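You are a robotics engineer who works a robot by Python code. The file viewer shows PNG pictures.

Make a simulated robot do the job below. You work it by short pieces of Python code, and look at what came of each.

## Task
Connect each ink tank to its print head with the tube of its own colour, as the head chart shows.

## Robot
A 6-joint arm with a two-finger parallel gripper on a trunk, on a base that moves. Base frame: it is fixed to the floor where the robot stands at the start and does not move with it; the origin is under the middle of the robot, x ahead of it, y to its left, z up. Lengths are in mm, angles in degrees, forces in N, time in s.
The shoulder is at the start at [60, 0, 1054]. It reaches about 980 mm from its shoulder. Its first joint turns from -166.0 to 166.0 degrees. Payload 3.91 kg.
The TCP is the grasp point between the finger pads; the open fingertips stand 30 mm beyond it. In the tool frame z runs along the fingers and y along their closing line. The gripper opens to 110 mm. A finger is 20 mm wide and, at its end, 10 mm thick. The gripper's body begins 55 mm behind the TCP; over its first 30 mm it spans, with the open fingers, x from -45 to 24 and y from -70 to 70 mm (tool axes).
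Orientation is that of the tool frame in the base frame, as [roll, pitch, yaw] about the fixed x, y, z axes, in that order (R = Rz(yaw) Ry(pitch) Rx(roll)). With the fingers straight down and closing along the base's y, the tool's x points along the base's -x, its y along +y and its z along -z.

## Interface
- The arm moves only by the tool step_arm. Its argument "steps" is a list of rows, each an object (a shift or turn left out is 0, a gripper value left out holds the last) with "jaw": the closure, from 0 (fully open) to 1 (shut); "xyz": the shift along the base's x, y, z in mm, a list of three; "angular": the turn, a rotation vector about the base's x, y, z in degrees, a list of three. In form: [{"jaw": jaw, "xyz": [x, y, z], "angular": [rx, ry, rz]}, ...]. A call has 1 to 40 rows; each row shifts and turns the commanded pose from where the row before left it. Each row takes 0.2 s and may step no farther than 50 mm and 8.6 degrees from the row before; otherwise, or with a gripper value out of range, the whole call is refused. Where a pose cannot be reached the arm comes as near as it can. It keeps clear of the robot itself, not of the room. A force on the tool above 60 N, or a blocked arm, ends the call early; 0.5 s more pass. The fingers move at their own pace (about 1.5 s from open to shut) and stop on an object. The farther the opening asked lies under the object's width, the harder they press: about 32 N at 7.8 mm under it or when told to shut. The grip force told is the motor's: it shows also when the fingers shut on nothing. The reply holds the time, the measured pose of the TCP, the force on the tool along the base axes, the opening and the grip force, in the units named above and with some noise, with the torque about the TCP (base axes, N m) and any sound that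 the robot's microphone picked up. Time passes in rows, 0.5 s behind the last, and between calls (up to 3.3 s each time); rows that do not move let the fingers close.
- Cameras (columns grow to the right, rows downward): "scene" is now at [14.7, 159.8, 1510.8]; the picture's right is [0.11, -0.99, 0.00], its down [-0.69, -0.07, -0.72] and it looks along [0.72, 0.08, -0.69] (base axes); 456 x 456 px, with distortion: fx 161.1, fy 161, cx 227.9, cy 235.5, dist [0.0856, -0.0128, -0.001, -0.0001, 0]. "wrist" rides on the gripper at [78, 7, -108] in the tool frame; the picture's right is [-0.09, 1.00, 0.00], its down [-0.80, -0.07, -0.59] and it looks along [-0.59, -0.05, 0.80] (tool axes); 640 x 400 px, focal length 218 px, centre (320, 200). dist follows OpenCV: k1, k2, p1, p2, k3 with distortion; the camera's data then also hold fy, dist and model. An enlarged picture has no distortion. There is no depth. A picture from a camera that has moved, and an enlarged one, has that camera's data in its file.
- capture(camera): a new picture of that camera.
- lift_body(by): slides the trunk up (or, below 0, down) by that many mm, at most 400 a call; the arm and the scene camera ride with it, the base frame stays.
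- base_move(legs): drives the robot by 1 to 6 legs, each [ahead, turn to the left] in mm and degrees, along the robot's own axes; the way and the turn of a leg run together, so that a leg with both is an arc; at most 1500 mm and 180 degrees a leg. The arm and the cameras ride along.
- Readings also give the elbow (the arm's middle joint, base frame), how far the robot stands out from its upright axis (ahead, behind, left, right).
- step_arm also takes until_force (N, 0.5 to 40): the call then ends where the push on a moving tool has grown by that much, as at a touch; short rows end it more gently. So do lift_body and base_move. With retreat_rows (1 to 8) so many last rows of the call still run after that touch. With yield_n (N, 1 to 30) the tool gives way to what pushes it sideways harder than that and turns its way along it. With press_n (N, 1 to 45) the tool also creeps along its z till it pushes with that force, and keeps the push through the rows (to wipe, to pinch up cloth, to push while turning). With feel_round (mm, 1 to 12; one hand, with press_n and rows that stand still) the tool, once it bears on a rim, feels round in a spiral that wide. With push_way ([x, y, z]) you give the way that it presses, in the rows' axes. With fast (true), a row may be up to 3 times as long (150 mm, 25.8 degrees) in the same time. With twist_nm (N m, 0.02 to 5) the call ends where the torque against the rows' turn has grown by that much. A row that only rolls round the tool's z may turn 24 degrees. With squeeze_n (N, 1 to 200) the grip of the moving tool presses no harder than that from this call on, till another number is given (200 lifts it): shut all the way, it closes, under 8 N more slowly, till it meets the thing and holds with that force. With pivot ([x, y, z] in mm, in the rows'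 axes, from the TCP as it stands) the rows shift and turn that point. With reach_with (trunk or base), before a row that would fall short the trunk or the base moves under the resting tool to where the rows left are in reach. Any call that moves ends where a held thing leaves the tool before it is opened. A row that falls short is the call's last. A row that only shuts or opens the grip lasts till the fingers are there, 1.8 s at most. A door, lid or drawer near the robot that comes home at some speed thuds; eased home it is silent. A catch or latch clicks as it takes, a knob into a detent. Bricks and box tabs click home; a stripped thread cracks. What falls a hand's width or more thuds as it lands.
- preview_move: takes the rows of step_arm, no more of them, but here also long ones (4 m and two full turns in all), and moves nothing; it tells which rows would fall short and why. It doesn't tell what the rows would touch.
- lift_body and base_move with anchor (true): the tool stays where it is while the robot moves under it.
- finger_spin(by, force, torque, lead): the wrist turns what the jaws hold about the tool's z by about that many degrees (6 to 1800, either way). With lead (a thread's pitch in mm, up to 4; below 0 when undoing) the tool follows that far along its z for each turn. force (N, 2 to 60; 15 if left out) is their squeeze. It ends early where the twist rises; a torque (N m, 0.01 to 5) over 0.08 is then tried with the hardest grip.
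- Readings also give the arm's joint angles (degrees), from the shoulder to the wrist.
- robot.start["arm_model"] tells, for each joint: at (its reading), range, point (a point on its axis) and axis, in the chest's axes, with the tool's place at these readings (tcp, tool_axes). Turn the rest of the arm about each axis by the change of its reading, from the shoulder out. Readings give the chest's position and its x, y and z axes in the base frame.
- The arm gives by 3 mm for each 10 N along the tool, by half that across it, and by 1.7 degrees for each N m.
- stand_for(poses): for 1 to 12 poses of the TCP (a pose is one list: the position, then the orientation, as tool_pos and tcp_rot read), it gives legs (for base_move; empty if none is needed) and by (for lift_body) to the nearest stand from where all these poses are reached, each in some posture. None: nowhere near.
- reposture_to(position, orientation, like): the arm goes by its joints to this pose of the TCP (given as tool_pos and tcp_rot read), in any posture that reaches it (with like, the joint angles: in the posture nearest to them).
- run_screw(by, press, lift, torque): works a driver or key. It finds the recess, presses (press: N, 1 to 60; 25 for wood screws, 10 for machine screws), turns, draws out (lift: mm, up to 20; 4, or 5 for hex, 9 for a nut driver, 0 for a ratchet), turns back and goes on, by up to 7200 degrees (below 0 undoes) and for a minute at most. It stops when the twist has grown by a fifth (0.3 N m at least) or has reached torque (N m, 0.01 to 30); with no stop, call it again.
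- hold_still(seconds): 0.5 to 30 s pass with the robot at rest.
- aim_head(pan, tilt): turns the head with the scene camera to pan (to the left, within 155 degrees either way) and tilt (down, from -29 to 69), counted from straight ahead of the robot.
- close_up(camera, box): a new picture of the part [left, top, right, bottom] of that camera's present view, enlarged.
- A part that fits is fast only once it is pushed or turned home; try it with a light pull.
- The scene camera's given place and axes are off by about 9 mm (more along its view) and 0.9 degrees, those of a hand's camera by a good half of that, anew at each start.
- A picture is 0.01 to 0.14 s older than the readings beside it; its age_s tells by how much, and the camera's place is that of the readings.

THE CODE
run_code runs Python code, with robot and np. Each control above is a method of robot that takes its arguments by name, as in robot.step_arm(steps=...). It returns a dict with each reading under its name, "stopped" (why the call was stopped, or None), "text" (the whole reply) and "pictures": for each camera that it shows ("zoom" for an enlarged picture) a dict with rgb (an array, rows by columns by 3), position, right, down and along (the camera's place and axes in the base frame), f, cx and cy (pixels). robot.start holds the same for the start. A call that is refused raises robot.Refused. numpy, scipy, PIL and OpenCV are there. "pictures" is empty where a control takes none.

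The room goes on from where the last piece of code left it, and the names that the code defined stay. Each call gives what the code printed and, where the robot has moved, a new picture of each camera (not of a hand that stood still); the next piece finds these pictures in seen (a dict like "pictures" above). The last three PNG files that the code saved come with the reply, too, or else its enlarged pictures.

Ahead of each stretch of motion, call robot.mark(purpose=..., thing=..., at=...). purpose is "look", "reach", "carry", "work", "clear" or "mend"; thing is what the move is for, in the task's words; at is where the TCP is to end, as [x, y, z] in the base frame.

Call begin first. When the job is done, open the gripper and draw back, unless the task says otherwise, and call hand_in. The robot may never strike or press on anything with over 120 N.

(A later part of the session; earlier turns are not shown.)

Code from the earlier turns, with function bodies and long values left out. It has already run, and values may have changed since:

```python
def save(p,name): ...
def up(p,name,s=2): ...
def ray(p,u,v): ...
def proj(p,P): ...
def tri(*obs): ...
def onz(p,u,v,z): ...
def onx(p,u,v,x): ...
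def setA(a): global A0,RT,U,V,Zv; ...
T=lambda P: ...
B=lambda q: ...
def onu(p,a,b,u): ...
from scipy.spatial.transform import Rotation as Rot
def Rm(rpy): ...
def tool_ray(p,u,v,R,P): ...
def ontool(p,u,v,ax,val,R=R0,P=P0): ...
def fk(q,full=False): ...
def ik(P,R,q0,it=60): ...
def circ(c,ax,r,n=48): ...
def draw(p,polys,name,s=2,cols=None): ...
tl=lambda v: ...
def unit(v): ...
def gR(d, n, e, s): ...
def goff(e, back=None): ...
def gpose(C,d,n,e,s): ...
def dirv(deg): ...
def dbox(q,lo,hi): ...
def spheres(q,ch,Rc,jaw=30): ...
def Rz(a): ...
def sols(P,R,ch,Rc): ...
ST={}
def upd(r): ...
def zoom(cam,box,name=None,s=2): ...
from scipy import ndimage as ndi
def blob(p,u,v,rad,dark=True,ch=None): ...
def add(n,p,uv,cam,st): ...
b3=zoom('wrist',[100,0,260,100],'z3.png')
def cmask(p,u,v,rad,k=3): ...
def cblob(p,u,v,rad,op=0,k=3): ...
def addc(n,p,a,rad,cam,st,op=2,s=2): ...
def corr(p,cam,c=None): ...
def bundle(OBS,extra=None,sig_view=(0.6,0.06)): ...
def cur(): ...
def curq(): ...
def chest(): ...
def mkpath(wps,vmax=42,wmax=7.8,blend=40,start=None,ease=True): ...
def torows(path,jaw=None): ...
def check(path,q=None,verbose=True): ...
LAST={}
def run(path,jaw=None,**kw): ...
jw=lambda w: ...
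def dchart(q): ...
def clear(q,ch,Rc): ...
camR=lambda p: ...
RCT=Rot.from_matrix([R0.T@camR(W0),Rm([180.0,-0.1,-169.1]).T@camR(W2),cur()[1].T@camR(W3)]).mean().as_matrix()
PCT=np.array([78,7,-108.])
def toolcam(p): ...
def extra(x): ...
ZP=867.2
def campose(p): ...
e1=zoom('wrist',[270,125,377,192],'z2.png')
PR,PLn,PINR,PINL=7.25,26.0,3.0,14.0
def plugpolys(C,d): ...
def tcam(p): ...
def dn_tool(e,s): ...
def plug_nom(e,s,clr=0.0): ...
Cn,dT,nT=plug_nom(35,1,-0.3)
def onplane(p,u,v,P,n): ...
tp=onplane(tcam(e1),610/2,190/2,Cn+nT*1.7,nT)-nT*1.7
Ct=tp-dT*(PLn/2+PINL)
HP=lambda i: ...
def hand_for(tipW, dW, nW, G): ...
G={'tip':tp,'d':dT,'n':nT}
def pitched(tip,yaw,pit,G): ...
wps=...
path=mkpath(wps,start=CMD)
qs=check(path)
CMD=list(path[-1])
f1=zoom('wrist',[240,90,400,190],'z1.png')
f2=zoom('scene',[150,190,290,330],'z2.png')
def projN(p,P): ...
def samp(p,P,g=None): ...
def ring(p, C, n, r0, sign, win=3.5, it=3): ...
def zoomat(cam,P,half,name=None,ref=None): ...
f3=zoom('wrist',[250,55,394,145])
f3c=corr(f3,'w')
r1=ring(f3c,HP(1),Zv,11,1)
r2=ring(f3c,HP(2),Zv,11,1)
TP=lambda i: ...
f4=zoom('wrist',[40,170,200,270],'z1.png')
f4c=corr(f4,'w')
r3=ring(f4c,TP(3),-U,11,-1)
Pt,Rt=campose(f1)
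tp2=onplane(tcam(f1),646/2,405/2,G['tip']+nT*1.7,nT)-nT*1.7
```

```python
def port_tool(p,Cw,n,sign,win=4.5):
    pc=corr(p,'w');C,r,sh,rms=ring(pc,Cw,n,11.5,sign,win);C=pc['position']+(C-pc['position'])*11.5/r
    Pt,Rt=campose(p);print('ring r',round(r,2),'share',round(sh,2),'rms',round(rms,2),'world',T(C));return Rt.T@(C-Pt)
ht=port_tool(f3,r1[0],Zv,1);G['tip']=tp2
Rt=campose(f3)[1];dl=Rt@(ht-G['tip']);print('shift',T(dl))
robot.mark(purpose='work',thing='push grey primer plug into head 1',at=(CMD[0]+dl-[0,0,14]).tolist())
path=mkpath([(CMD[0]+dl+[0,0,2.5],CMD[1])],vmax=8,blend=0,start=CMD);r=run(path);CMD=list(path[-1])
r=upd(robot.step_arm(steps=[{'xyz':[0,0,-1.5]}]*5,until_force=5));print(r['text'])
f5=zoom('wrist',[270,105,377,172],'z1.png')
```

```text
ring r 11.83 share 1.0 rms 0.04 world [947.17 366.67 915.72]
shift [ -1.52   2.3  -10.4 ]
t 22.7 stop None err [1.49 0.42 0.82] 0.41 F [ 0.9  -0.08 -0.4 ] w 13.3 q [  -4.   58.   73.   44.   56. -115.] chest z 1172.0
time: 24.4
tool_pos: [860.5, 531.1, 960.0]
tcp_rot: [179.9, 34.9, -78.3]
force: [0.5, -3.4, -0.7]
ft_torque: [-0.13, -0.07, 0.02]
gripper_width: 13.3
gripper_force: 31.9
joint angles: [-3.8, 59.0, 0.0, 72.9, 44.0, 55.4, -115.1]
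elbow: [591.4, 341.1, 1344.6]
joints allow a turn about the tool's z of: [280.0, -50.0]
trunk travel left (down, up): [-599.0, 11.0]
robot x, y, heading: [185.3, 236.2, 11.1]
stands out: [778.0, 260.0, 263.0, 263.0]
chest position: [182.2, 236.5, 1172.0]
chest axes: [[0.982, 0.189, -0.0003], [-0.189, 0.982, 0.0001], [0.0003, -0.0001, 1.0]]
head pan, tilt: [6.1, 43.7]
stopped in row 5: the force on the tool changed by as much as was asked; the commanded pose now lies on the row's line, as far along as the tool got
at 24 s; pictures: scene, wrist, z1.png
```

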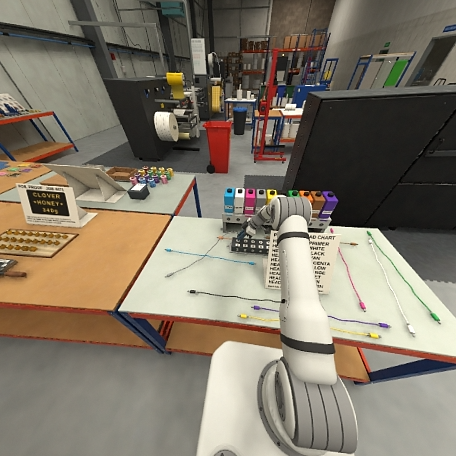

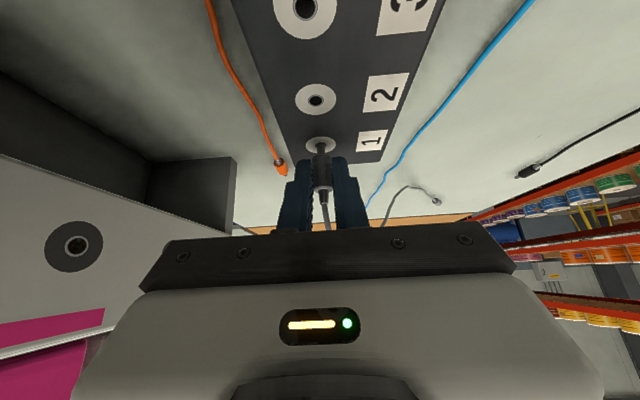

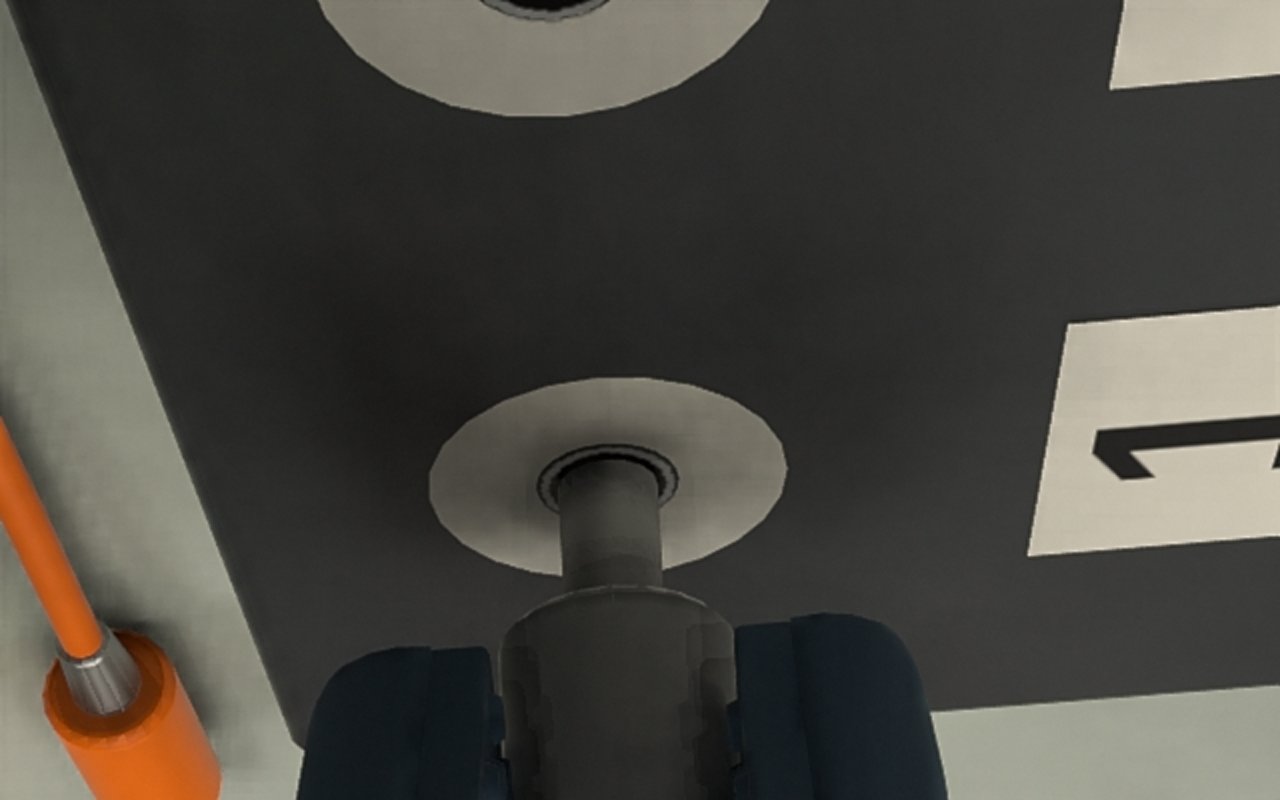

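```python
ht5=port_tool(f5,HP(1)+[0,0,2],Zv,1);Rt=campose(f5)[1];print('hole-tip',T(Rt@(ht5-G['tip'])))
r=upd(robot.step_arm(steps=[{'xyz':(-0.8*V+[0,0,-1.0]).tolist()}]+[{'xyz':[0,0,-2.0]}]*8,until_force=18));print(r['text'])
f6=zoom('wrist',[270,115,377,182],'z1.png')
ht6=port_tool(f6,HP(1)+[0,0,2],Zv,1);Rt=campose(f6)[1];print('hole-tip',T(Rt@(ht6-G['tip'])))
```

```text
ring r 11.56 share 0.9 rms 0.03 world [947.41 367.52 915.18]
hole-tip [0.29 1.24 2.4 ]
time: 26.6
tool_pos: [858.9, 530.4, 949.6]
tcp_rot: [180.0, 35.6, -78.2]
force: [-1.0, 0.3, 9.5]
ft_torque: [0.18, 0.07, 0.03]
gripper_width: 13.3
gripper_force: 31.7
joint angles: [-3.6, 60.3, 0.0, 72.4, 45.1, 55.2, -116.6]
elbow: [595.5, 338.2, 1337.8]
joints allow a turn about the tool's z of: [280.0, -50.0]
trunk travel left (down, up): [-599.0, 11.0]
robot x, y, heading: [185.3, 236.2, 11.1]
stands out: [778.0, 260.0, 263.0, 263.0]
chest position: [183.0, 235.5, 1172.4]
chest axes: [[0.982, 0.189, 0.0007], [-0.189, 0.982, 0.0001], [-0.0006, -0.0002, 1.0]]
head pan, tilt: [6.1, 43.7]
heard: snap
ring r 11.34 share 0.52 rms 0.05 world [946.48 367.7  913.55]
hole-tip [ 0.36  2.16 12.73]
at 27 s; pictures: scene, wrist, z1.png
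```

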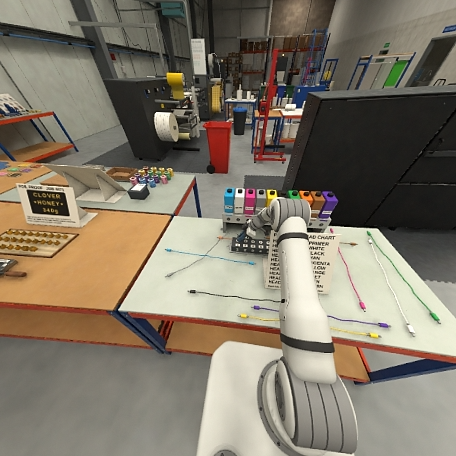

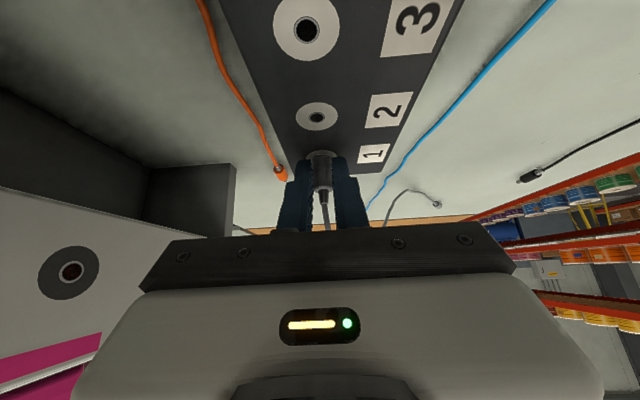

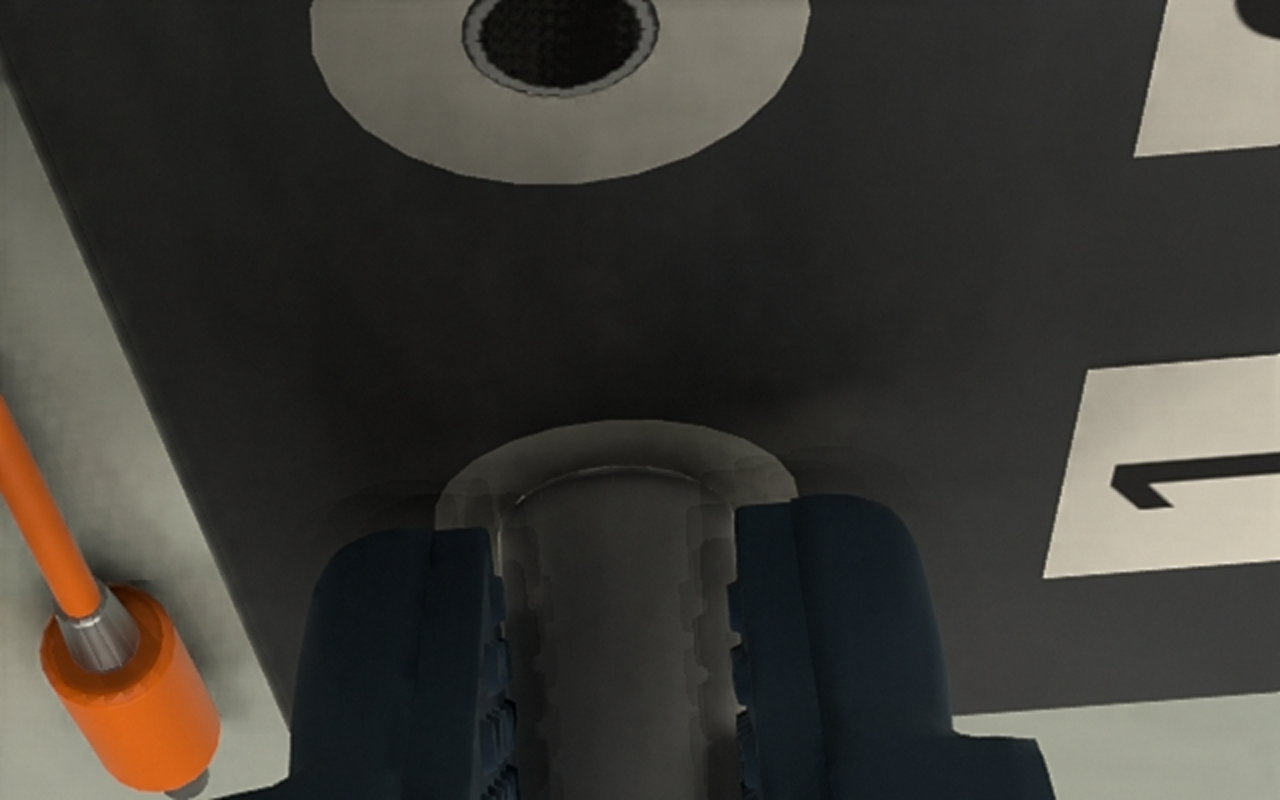

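```python
r=upd(robot.step_arm(steps=[{'xyz':[0,0,3.5]}]*2));print(r['text'])
f7=zoom('wrist',[270,115,377,182],'z1.png')
ht7=port_tool(f7,HP(1)+[0,0,2],Zv,1);Rt=campose(f7)[1];print('hole-tip',T(Rt@(ht7-G['tip'])))
```

```text
time: 27.1
tool_pos: [858.7, 530.6, 949.8]
tcp_rot: [180.0, 35.4, -78.2]
force: [2.3, 1.7, -3.5]
ft_torque: [0.05, -0.09, -0.05]
gripper_width: 13.3
gripper_force: 32.2
joint angles: [-3.7, 59.9, 0.0, 73.0, 44.9, 54.7, -116.4]
elbow: [595.6, 338.4, 1341.7]
joints allow a turn about the tool's z of: [280.0, -50.0]
trunk travel left (down, up): [-599.0, 11.0]
robot x, y, heading: [185.3, 236.2, 11.1]
stands out: [778.0, 260.0, 263.0, 263.0]
chest position: [183.1, 236.8, 1172.7]
chest axes: [[0.982, 0.189, -0.0008], [-0.189, 0.982, -0.0002], [0.0008, 0.0004, 1.0]]
head pan, tilt: [6.1, 43.7]
ring r 11.37 share 0.52 rms 0.05 world [946.44 368.67 913.8 ]
hole-tip [ 0.36  2.09 12.77]
at 27 s; pictures: scene, wrist, z1.png
```

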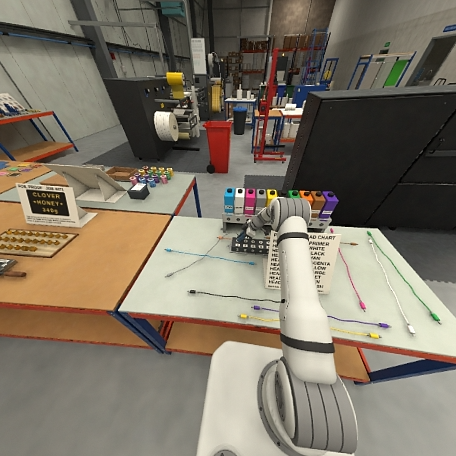

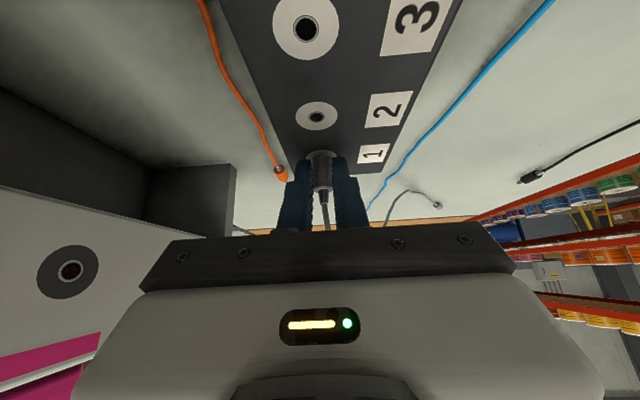

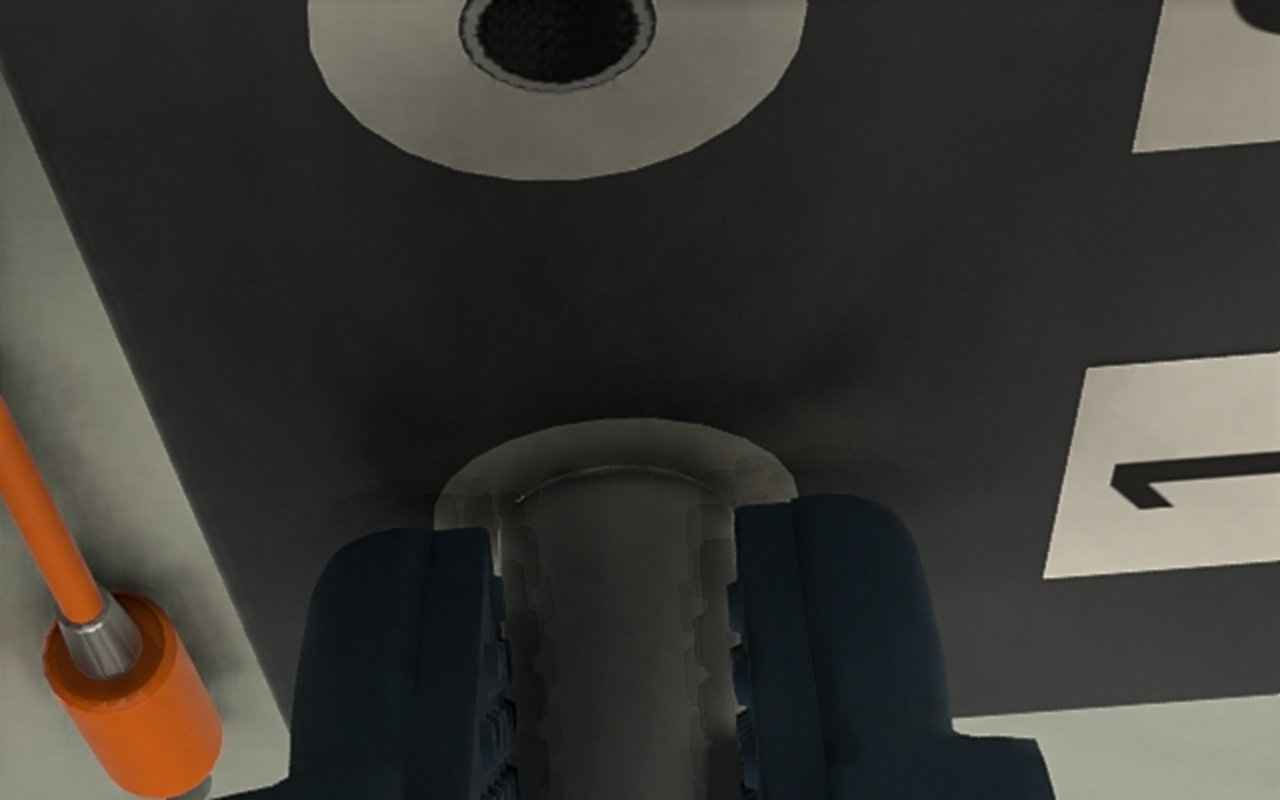

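```python
TIP35=ht7+14*dT;print('true tip',TIP35,'vs',G['tip'],(TIP35-G['tip'])@nT)
def plugfrom(p,cam,tip,fer,s=2,z=None):
    pc=corr(p,cam);a=onz(pc,tip[0]/s,tip[1]/s,z or ZP);b=onz(pc,fer[0]/s,fer[1]/s,z or ZP);d=unit(a-b);C=(a+b)/2-d*2.0
    ang=np.degrees(np.arctan2(d@V,d@U));print('plug',T(C),'dir',round(ang,1),'len',round(np.linalg.norm(a-b),1));return C,ang
Cw,aw=plugfrom(b3,'w',(423,250),(490,489));plugfrom(b3,'w',(1050,537),(1095,742));plugfrom(f2,'s',(94,570),(153,543))
CMD=[(campose(f7)[0]+cur()[0])/2+[0,0,1.5],CMD[1]]
Pg,Rg=gpose(Cw,dirv(aw),Zv,35,1)
def slerp(Ra,Rb,t): return Rot.from_rotvec(Rot.from_matrix(Rb@Ra.T).as_rotvec()*t).as_matrix()@Ra
P,R=CMD
wps=[(P-R[:,2]*25+[0,0,25],R),(B([930,280,1120]),slerp(R,Rg,0.15)),(B([820,60,1230]),slerp(R,Rg,0.45)),(B([640,-250,1090]),slerp(R,Rg,0.85)),(Pg+[0,0,45],Rg)]
pathA=mkpath(wps,start=CMD);qs=check(pathA)
Gn={'tip':TIP35,'d':dT,'n':nT}
wps=[pitched(T(Cw)+[-25,0,60],aw,0,Gn),pitched([570,-340,1150],230,10,Gn),pitched([590,-280,1380],270,20,Gn),pitched([580,200,1385],280,25,Gn),pitched([640,600,1370],305,30,Gn),pitched([800,455,1160],300,55,Gn),pitched(T(HP(2))+[0,0,50],270,90,Gn),pitched(T(HP(2))+[0,0,12],270,90,Gn)]
pathB=mkpath(wps,start=(Pg,Rg));q2=check(pathB,qs[-1]);print(q2[::3].round())
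```

```text
true tip [12.43  0.13 52.56] vs [13.49  0.51 50.3 ] -2.1636221911135656
plug [ 571.52 -352.38  867.2 ] dir 168.7 len 50.0
plug [ 645.55 -216.28  867.2 ] dir 175.3 len 49.9
plug [696.14 715.97 867.2 ] dir 127.6 len 49.3
rows 27 ikerr 0.0 qmin [  -4.   35.   32.  -34.   55. -116.] qmax [ 51.  84.  76.  45. 108. -37.] qend [ 51.  84.  32. -34. 108. -37.] maxstep [3. 7. 9. 5. 5. 9.] {'chart': (38, 'fore', 0), 'rack': (53, 'body', 0), 'bar': (24, 'finger', 0), 'table': (56, 'finger', 27)}
rows 54 ikerr 0.0 qmin [ -60.  -19.   24.  -51.   58. -127.] qmax [ 51.  91. 109.  42. 109. -38.] qend [   1.   57.   74.   42.   58. -117.] maxstep [ 8.  8. 11.  6.  7. 12.] {'chart': (52, 'fore', 54), 'rack': (52, 'body', 53), 'bar': (48, 'finger', 54), 'table': (11, 'finger', 0)}
[[  51.   91.   24.  -34.  109.  -38.]
 [  50.   78.   40.  -35.  105.  -39.]
 [  46.   56.   69.  -43.   86.  -47.]
 [  44.   39.   87.  -50.   71.  -59.]
 [  43.   22.   96.  -49.   61.  -79.]
 [  44.    8.   94.  -36.   60. -112.]
 [  40.   -3.   96.  -28.   64. -124.]
 [  24.  -13.  106.  -30.   72. -113.]
 [   2.  -18.  109.  -31.   84.  -97.]
 [ -22.  -17.  107.  -30.   96.  -79.]
 [ -40.   -8.  100.  -27.  100.  -68.]
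 [ -52.    4.   87.  -24.  101.  -65.]
 [ -59.   19.   68.  -24.  105.  -67.]
 [ -54.   23.   67.  -18.   96.  -71.]
 [ -41.   22.   80.   -9.   79.  -80.]
 [ -28.   27.   84.    1.   68.  -92.]
 [ -14.   35.   85.   18.   59. -103.]
 [  -3.   48.   78.   36.   59. -113.]
 [   1.   57.   74.   42.   58. -117.]]
at 27 s; pictures: none, as the robot has not moved
```

```python
print(robot.preview_move(steps=torows(pathA))['text'])
robot.mark(purpose='clear',thing='grey primer plug in head 1',at=(P-R[:,2]*25+[0,0,25]).tolist())
r=upd(robot.step_arm(steps=[{'jaw':jw(27)}]))
robot.mark(purpose='reach',thing='white tube, head end',at=Pg.tolist())
r=run(pathA);CMD=list(pathA[-1])
g1=zoom('wrist',[245,140,415,246],'z1.png')
g2=zoom('scene',[205,205,290,290],'z2.png')
```

```text
every row is in reach
t 34.6 stop None err [-0.45 -1.15  0.2 ] 0.33 F [ 0.31  0.04 -0.9 ] w 27.3 q [ 50.  84.  32. -34. 108. -37.] chest z 1173.3
at 35 s; pictures: scene, wrist, z1.png, z2.png
```

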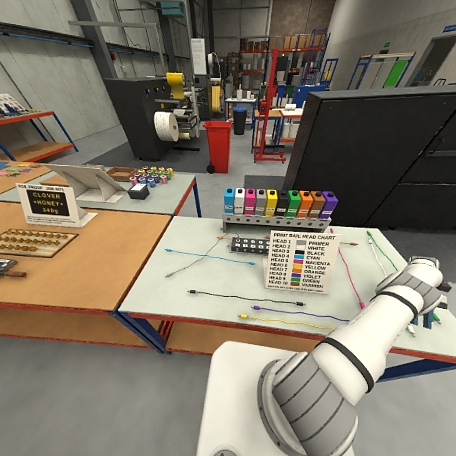

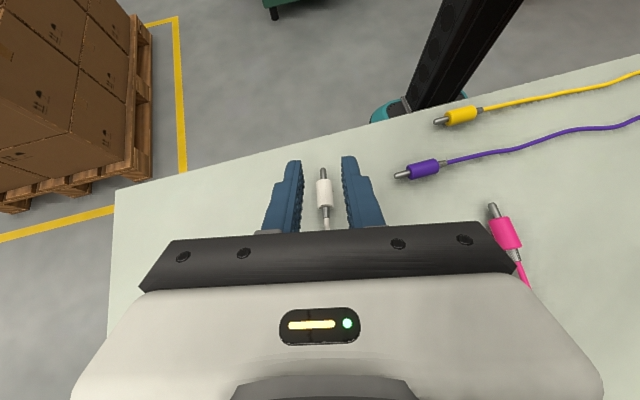

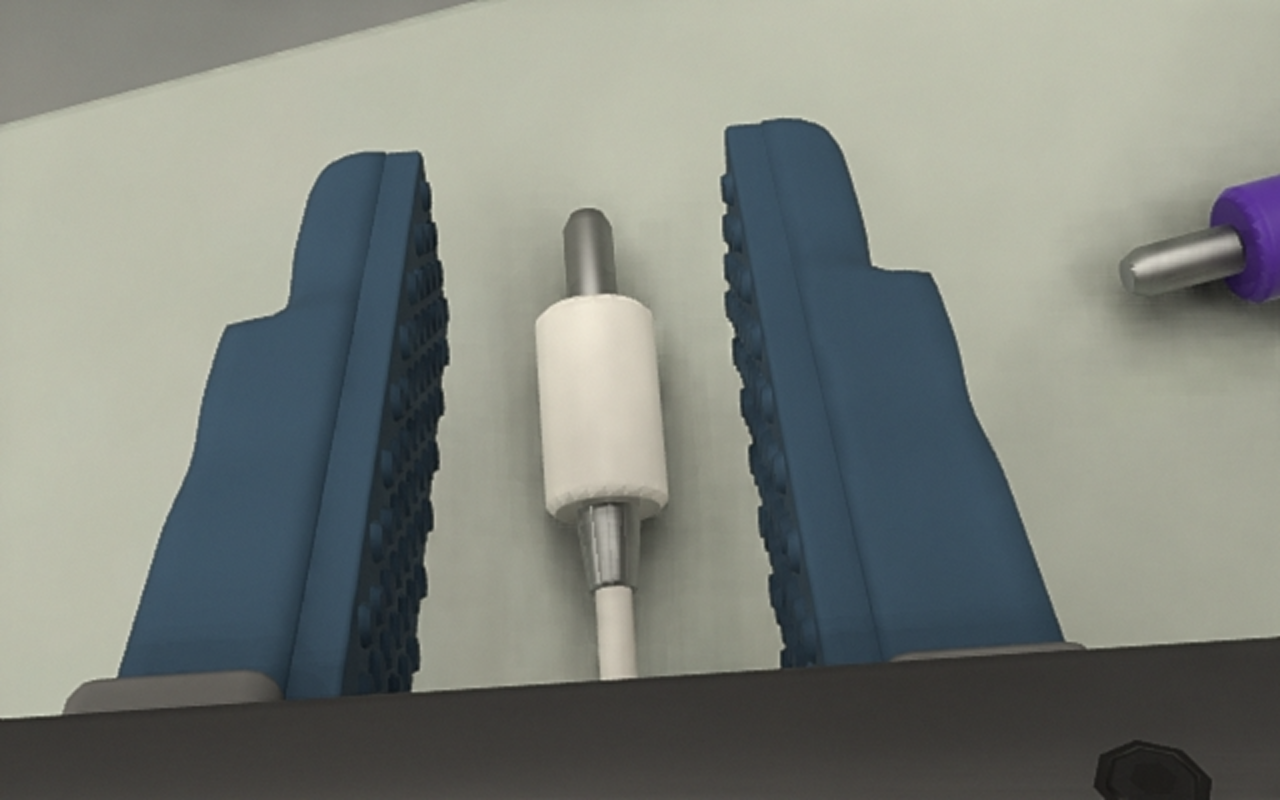

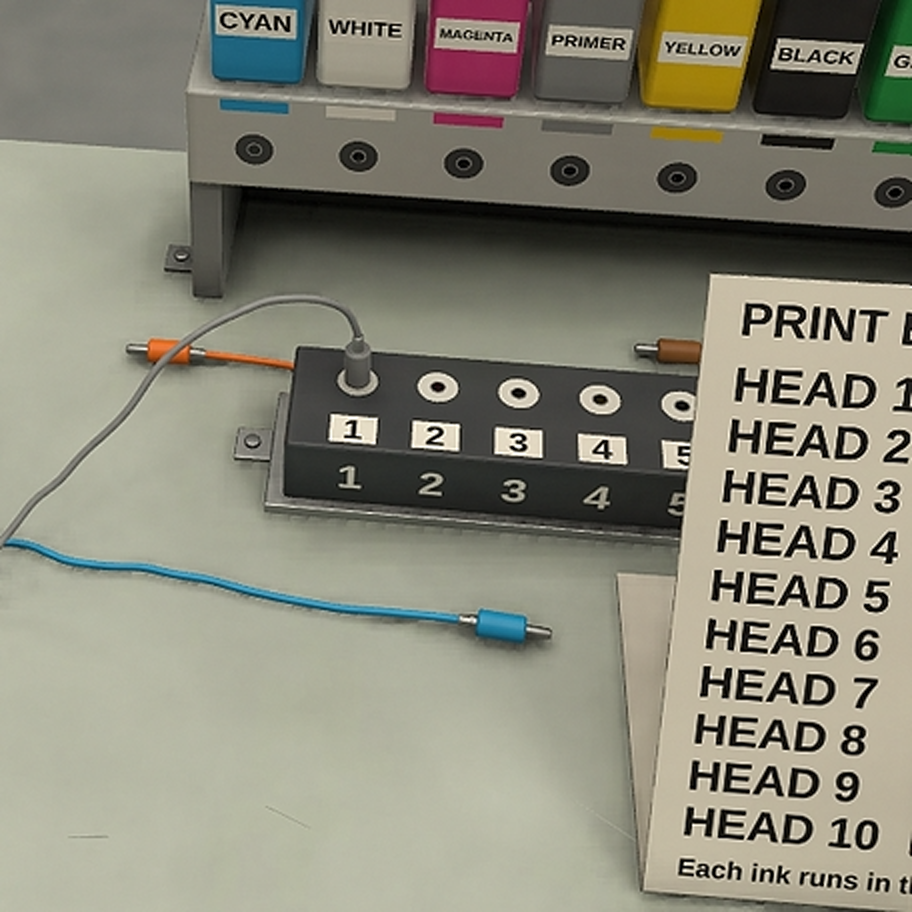

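```python
def est_pose(p):
    Pc,Rc_=campose(p);Pm,Rm_=cur();return (Pc+Pm+CMD[0])/3,Rot.from_matrix([Rc_,Rm_]).mean().as_matrix()
def wcam(p,P,R):
    q=dict(p);q['position']=P+R@PCT;q['right'],q['down'],q['along']=(R@RCT).T;return q
def pick(p,tip,fer,e,s,dz=-1.3,go=True,z=None):
    global CMD
    P,R=est_pose(p);C,a=plugfrom(wcam(p,P,R),'w',tip,fer,z=z);Pg,Rg=gpose(C,dirv(a),Zv,e,s);Pg=Pg+[0,0,dz]
    print('delta',T(Pg-P),np.degrees(Rot.from_matrix(Rg@R.T).as_rotvec()))
    mid=Pg+[0,0,0.45*(P-Pg)[2]]
    path=mkpath([(mid,Rg),(Pg,Rg)],vmax=16,blend=10,start=(P,R));check(path)
    if not go:return
    r=run(path);CMD=[Pg,Rg]
    if r['stopped'] or np.linalg.norm(ST['force'])>7:print('NOT CLOSED',r['text']);return
    r=upd(robot.step_arm(steps=[{'jaw':1.0}]));print('grip',ST['gripper_width'],ST['gripper_force'],'F',T(ST['force']))
    return a
aw=pick(g1,(588,209),(616,588),35,1)
e1=zoom('wrist',[270,125,377,192],'z1.png')
```

```text
plug [ 569.47 -352.99  867.2 ] dir 169.2 len 50.2
delta [ -1.88   0.51 -46.17] [ 0.03 -0.17  0.59]
rows 5 ikerr 0.0 qmin [ 51.  84.  27. -34. 107. -37.] qmax [ 51.  90.  32. -34. 108. -37.] qend [ 51.  90.  27. -34. 107. -37.] maxstep [0. 2. 2. 0. 1. 0.] {'chart': (165, 'fore', 5), 'rack': (340, 'fore', 0), 'bar': (292, 'fore', 5), 'table': (10, 'finger', 5)}
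t 35.9 stop None err [1.38 0.34 1.1 ] 0.33 F [ 0.53 -0.92  0.2 ] w 27.3 q [ 50.  90.  28. -33. 107. -37.] chest z 1173.3
grip 13.2 31.6 F [-0.53  0.41  2.1 ]
at 37 s; pictures: scene, wrist, z1.png
```

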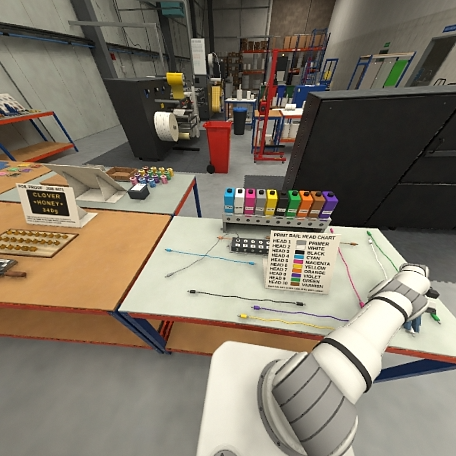

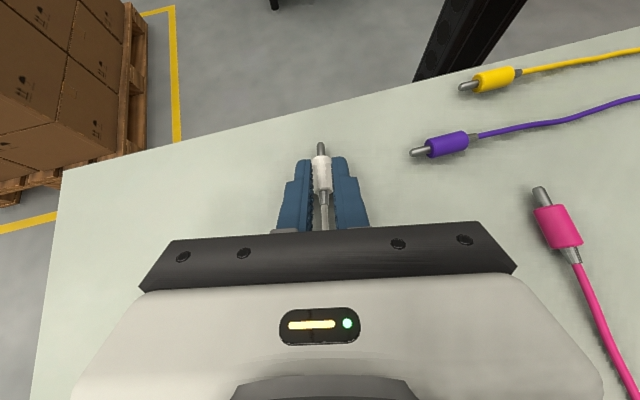

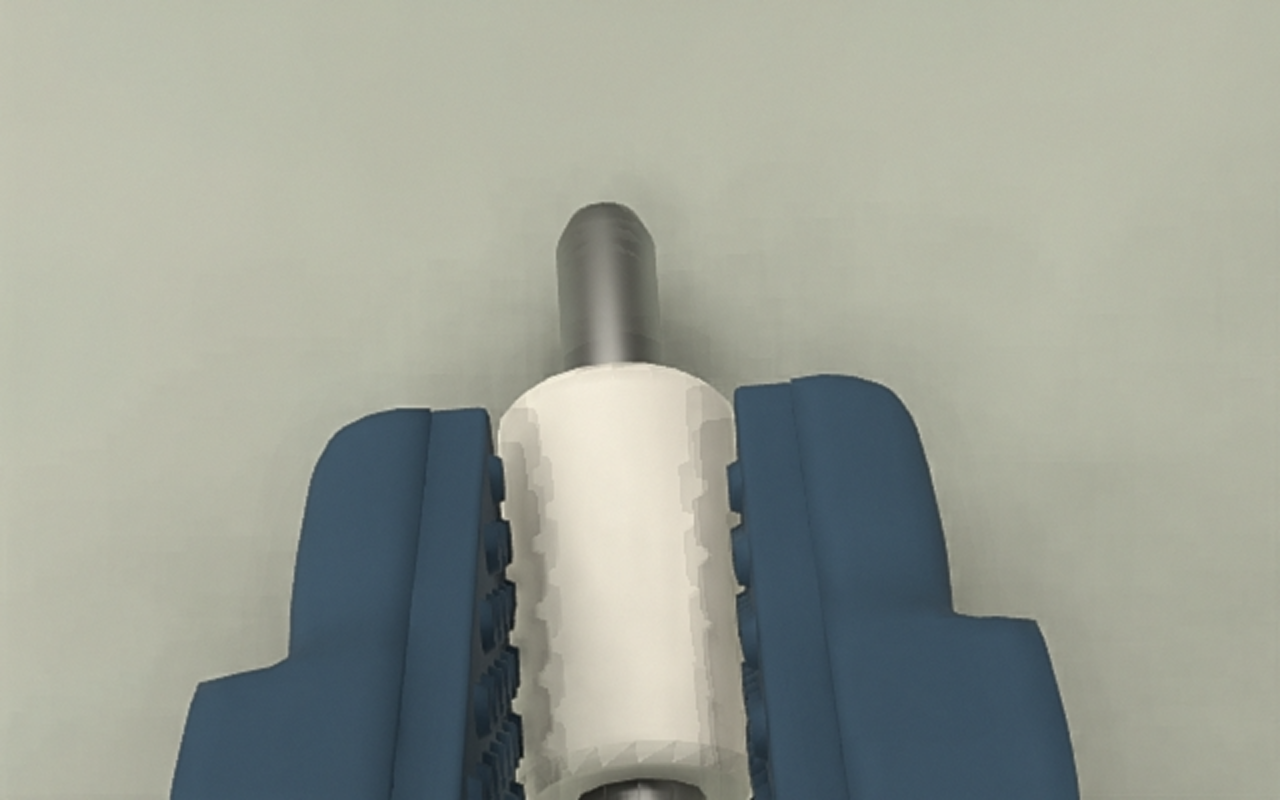

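```python
def tipfrom(p,px,ref):
    return onplane(tcam(p),px[0]/2,px[1]/2,ref['tip']+ref['n']*1.7,ref['n'])-ref['n']*1.7
G=dict(Gn);G['tip']=tipfrom(e1,(604,202),Gn);print(G['tip']-Gn['tip'])
wps=[pitched(T(Cw)+[-25,0,60],aw,0,G),pitched([570,-340,1150],230,10,G),pitched([590,-290,1390],270,20,G)]
path=mkpath(wps,start=CMD);check(path)
robot.mark(purpose='carry',thing='white tube to head 2',at=hand_for(HP(2)-[0,0,13],-Zv,dirv(-90),G)[0].tolist())
r=run(path);CMD=list(path[-1])
g2=zoom('scene',[300,130,456,350],'z2.png')
```

```text
[-0.53  0.05 -0.76]
rows 18 ikerr 0.0 qmin [  43.    5.   27.  -51.   60. -130.] qmax [ 51.  90.  96. -26. 107. -37.] qend [  46.    5.   87.  -26.   63. -130.] maxstep [ 1.  8. 11.  6.  6. 11.] {'chart': (165, 'fore', 0), 'rack': (309, 'fore', 7), 'bar': (292, 'fore', 0), 'table': (10, 'finger', 0)}
t 40.7 stop None err [-1.57  1.18  1.69] 0.36 F [-0.36 -1.25 -0.5 ] w 13.2 q [  47.    5.   86.  -26.   64. -131.] chest z 1173.2
at 41 s; pictures: scene, wrist, z2.png
```

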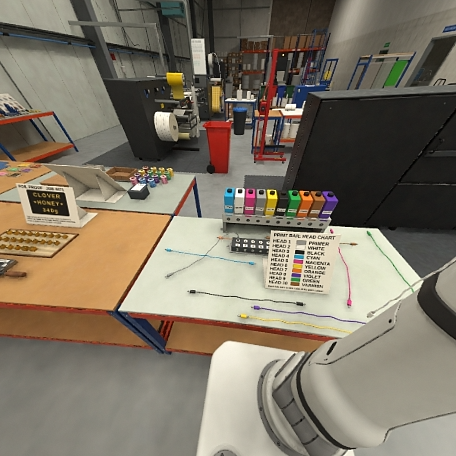

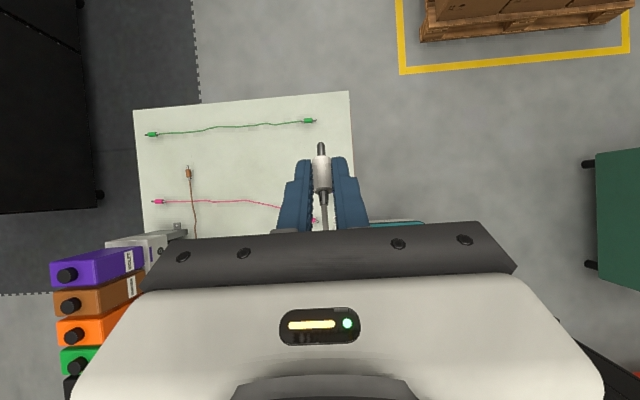

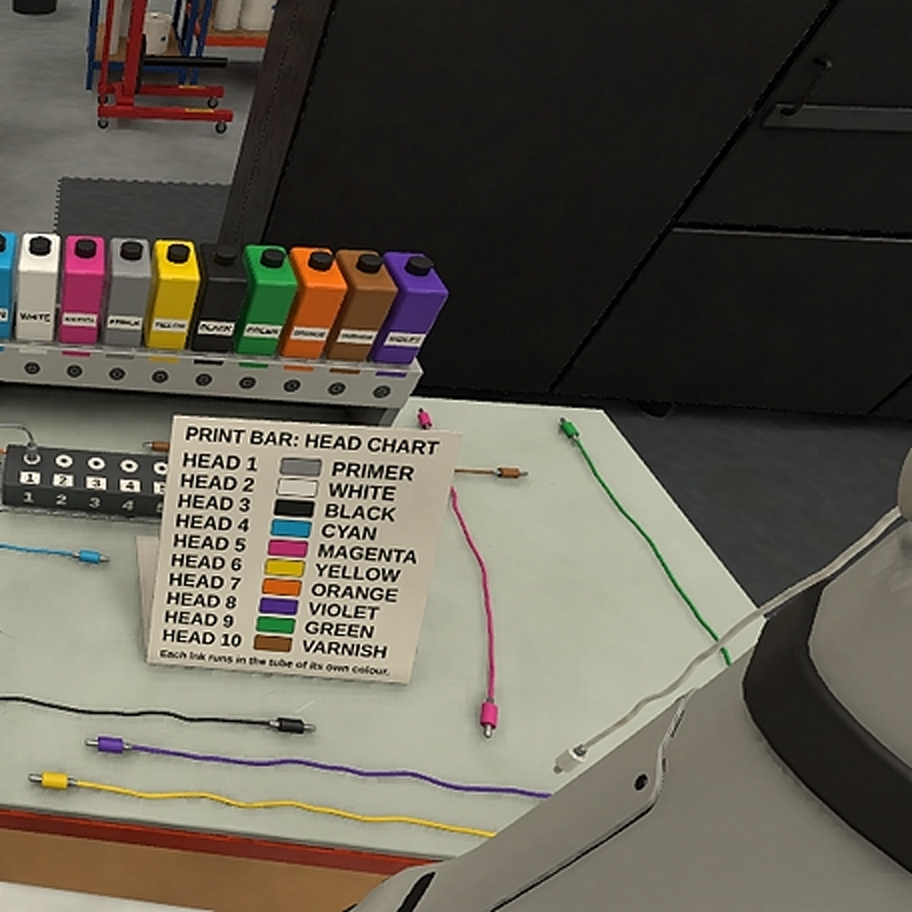

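```python
g2c=corr(g2,'s')
for u in (560,575,590,605): print(T(onu(g2c,556/2,772/2,u)))
print('held tip',T(CMD[0]+CMD[1]@G['tip']))
g3=zoom('wrist',[130,150,258,240],'z1.png')
```

```text
[ 560.   -156.11  941.91]
[ 575.   -180.45  908.71]
[ 590.   -204.79  875.51]
[ 605.   -229.13  842.31]
held tip [ 590. -290. 1390.]
at 42 s; pictures: z1.png
```

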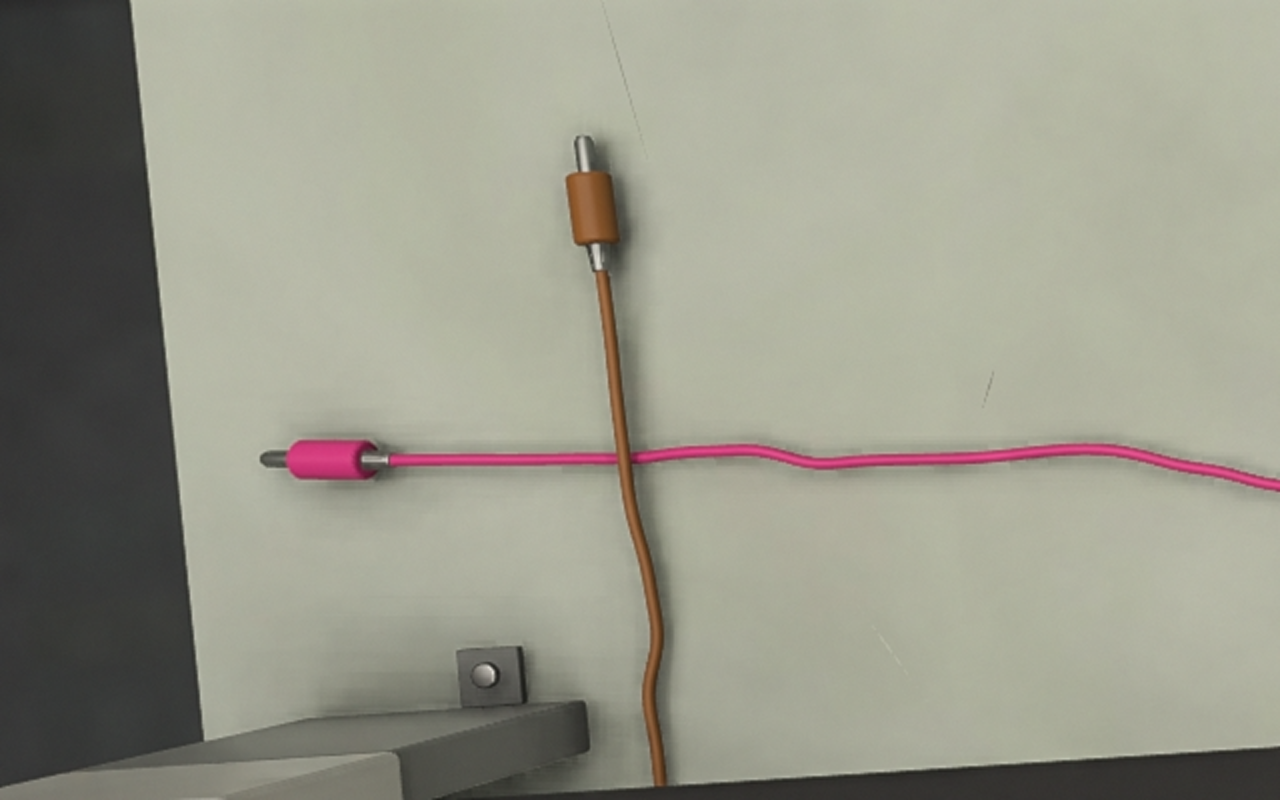

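```python
HP=lambda i:B([947.2+0.05*(i-1),367.0-46*(i-1),914.5])
wps=[pitched([580,200,1395],280,22,G),pitched([650,585,1385],310,28,G),pitched([690,550,1310],312,32,G),pitched([820,435,1130],305,55,G),pitched(T(HP(2))+[0,0,50],270,90,G),pitched(T(HP(2))+[0,0,10],270,90,G)]
path=mkpath(wps,start=CMD,vmax=45);check(path);print(robot.preview_move(steps=torows(path))['text'])
r=run(path);CMD=list(path[-1])
f1=zoom('wrist',[250,90,394,180],'z1.png')
f2=zoom('scene',[150,190,290,330],'z2.png')
```

```text
rows 36 ikerr 0.0 qmin [ -60.  -19.   62.  -34.   58. -130.] qmax [ 46.  57. 109.  43. 104. -68.] qend [   0.   57.   74.   43.   58. -117.] maxstep [9. 6. 8. 7. 7. 7.] {'chart': (52, 'fore', 36), 'rack': (53, 'body', 35), 'bar': (47, 'finger', 36), 'table': (98, 'finger', 36)}
every row is in reach
t 49.6 stop None err [ 1.    1.35 -0.26] 0.45 F [ 0.18  1.39 -0.3 ] w 13.2 q [   0.   58.   74.   43.   58. -118.] chest z 1173.2
at 50 s; pictures: scene, wrist, z1.png, z2.png
```

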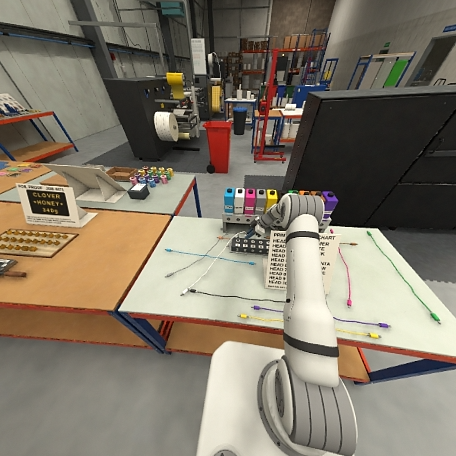

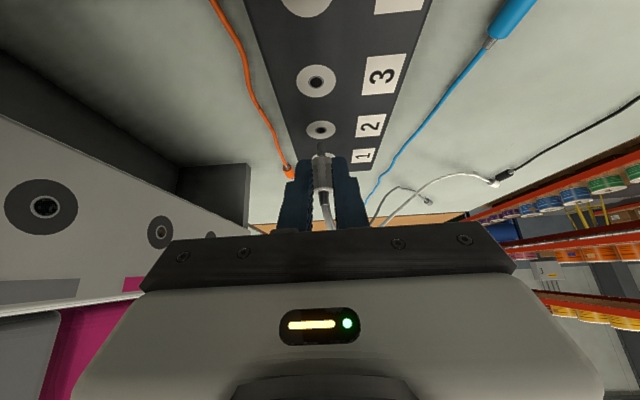

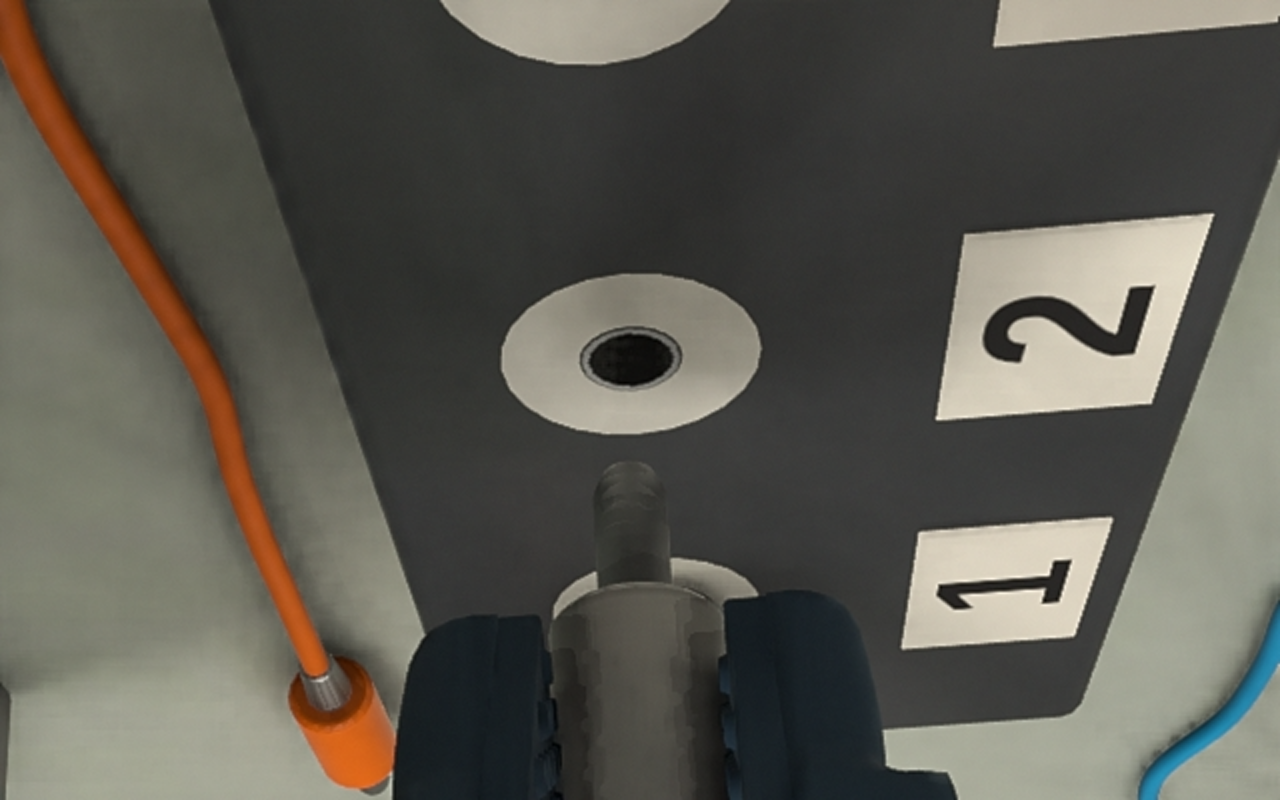

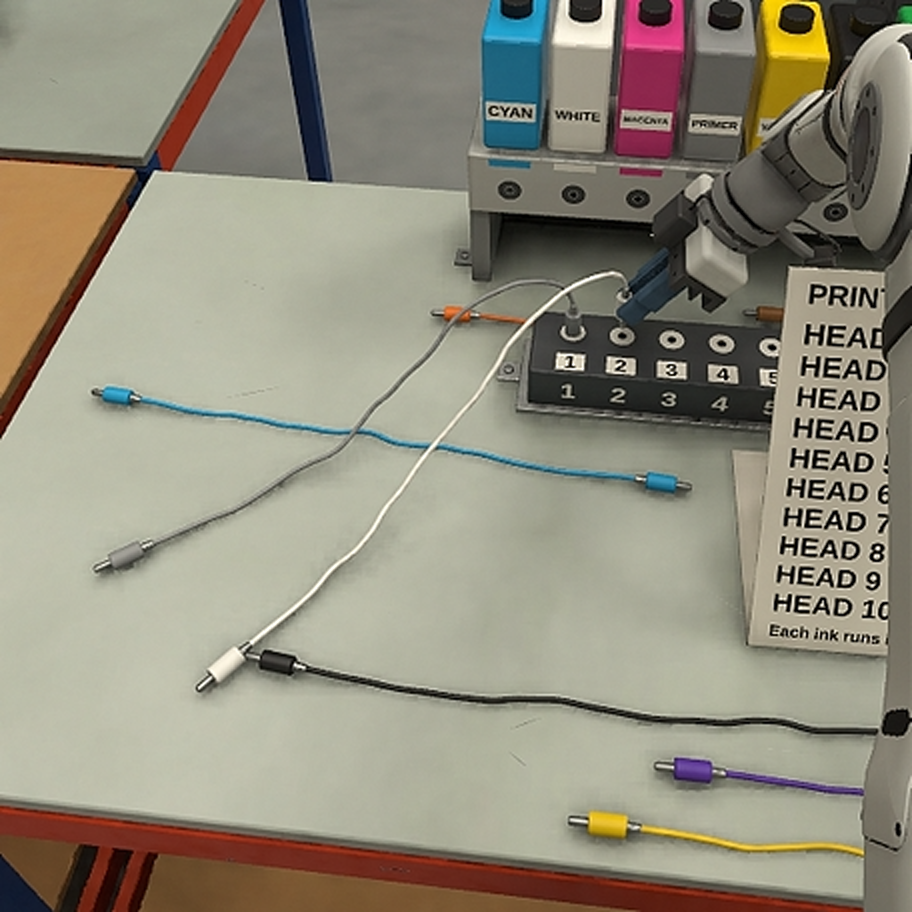

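```python
def insert(p,px,port,ax,sign,label,extra=4.5,uf=16,ht=None):
    global CMD
    if px is not None: G['tip']=tipfrom(p,px,G)
    ht=port_tool(p,port,-ax,sign) if ht is None else ht;Rt=est_pose(p)[1];dl=Rt@(ht-G['tip']);dep=dl@ax;lat=dl-ax*dep
    print('lateral',T(lat),'gap',round(dep,1),'axis',T(Rt@G['d']))
    if np.linalg.norm(lat)>9 or dep<3:print('CHECK');return
    robot.mark(purpose='work',thing=label,at=(CMD[0]+dl+ax*14).tolist())
    rows=[{'xyz':(lat*0.7+ax*(dep-2)*0.4).tolist()},{'xyz':(lat*0.3+ax*(dep-2)*0.35).tolist()},{'xyz':(ax*(dep-2)*0.25).tolist()}]
    L=2+14+extra;rows+=[{'xyz':(ax*L/8).tolist()}]*8
    r=upd(robot.step_arm(steps=rows,until_force=uf));heard=[l for l in r['text'].split('\n') if 'heard' in l]
    print('stop',r['stopped'],heard,'F',T(ST['force']),'tq',ST['ft_torque']);CMD=[CMD[0]+dl+ax*(14+extra),CMD[1]]
    LAST['r']=r;return any('snap' in h or 'click' in h for h in heard) and not r['stopped']
def tug(ax,c=0.55):
    global CMD
    f=-np.array(ST['force'])@ax;d=(max(f,0)+3.0)*c
    r=upd(robot.step_arm(steps=[{'xyz':(-ax*d/2).tolist()}]*2));CMD=[CMD[0]-ax*d,CMD[1]]
    print('tug',round(d,1),'F',T(ST['force']),[l for l in r['text'].split('\n') if 'heard' in l])
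ok=insert(f1,(629,461),HP(2),-Zv,1,'push white plug into head 2')
if ok:tug(-Zv)
f6=zoom('wrist',[270,115,377,182],'z1.png');ht=port_tool(f6,HP(2),Zv,1);print('hole-tip',T(cur()[1]@(ht-G['tip'])))
```

```text
ring r 11.4 share 1.0 rms 0.03 world [946.92 319.87 913.56]
lateral [-0.66 -1.    0.  ] gap 10.8 axis [ 0.    0.01 -1.  ]
stop None ['heard: snap'] F [-1.31  1.59  8.3 ] tq [0.2, 0.09, 0.03]
tug 6.2 F [ 2.94  0.93 -3.6 ] []
ring r 11.47 share 0.46 rms 0.05 world [947.05 321.37 914.32]
hole-tip [ 0.21  0.27 14.03]
at 53 s; pictures: scene, wrist, z1.png
```

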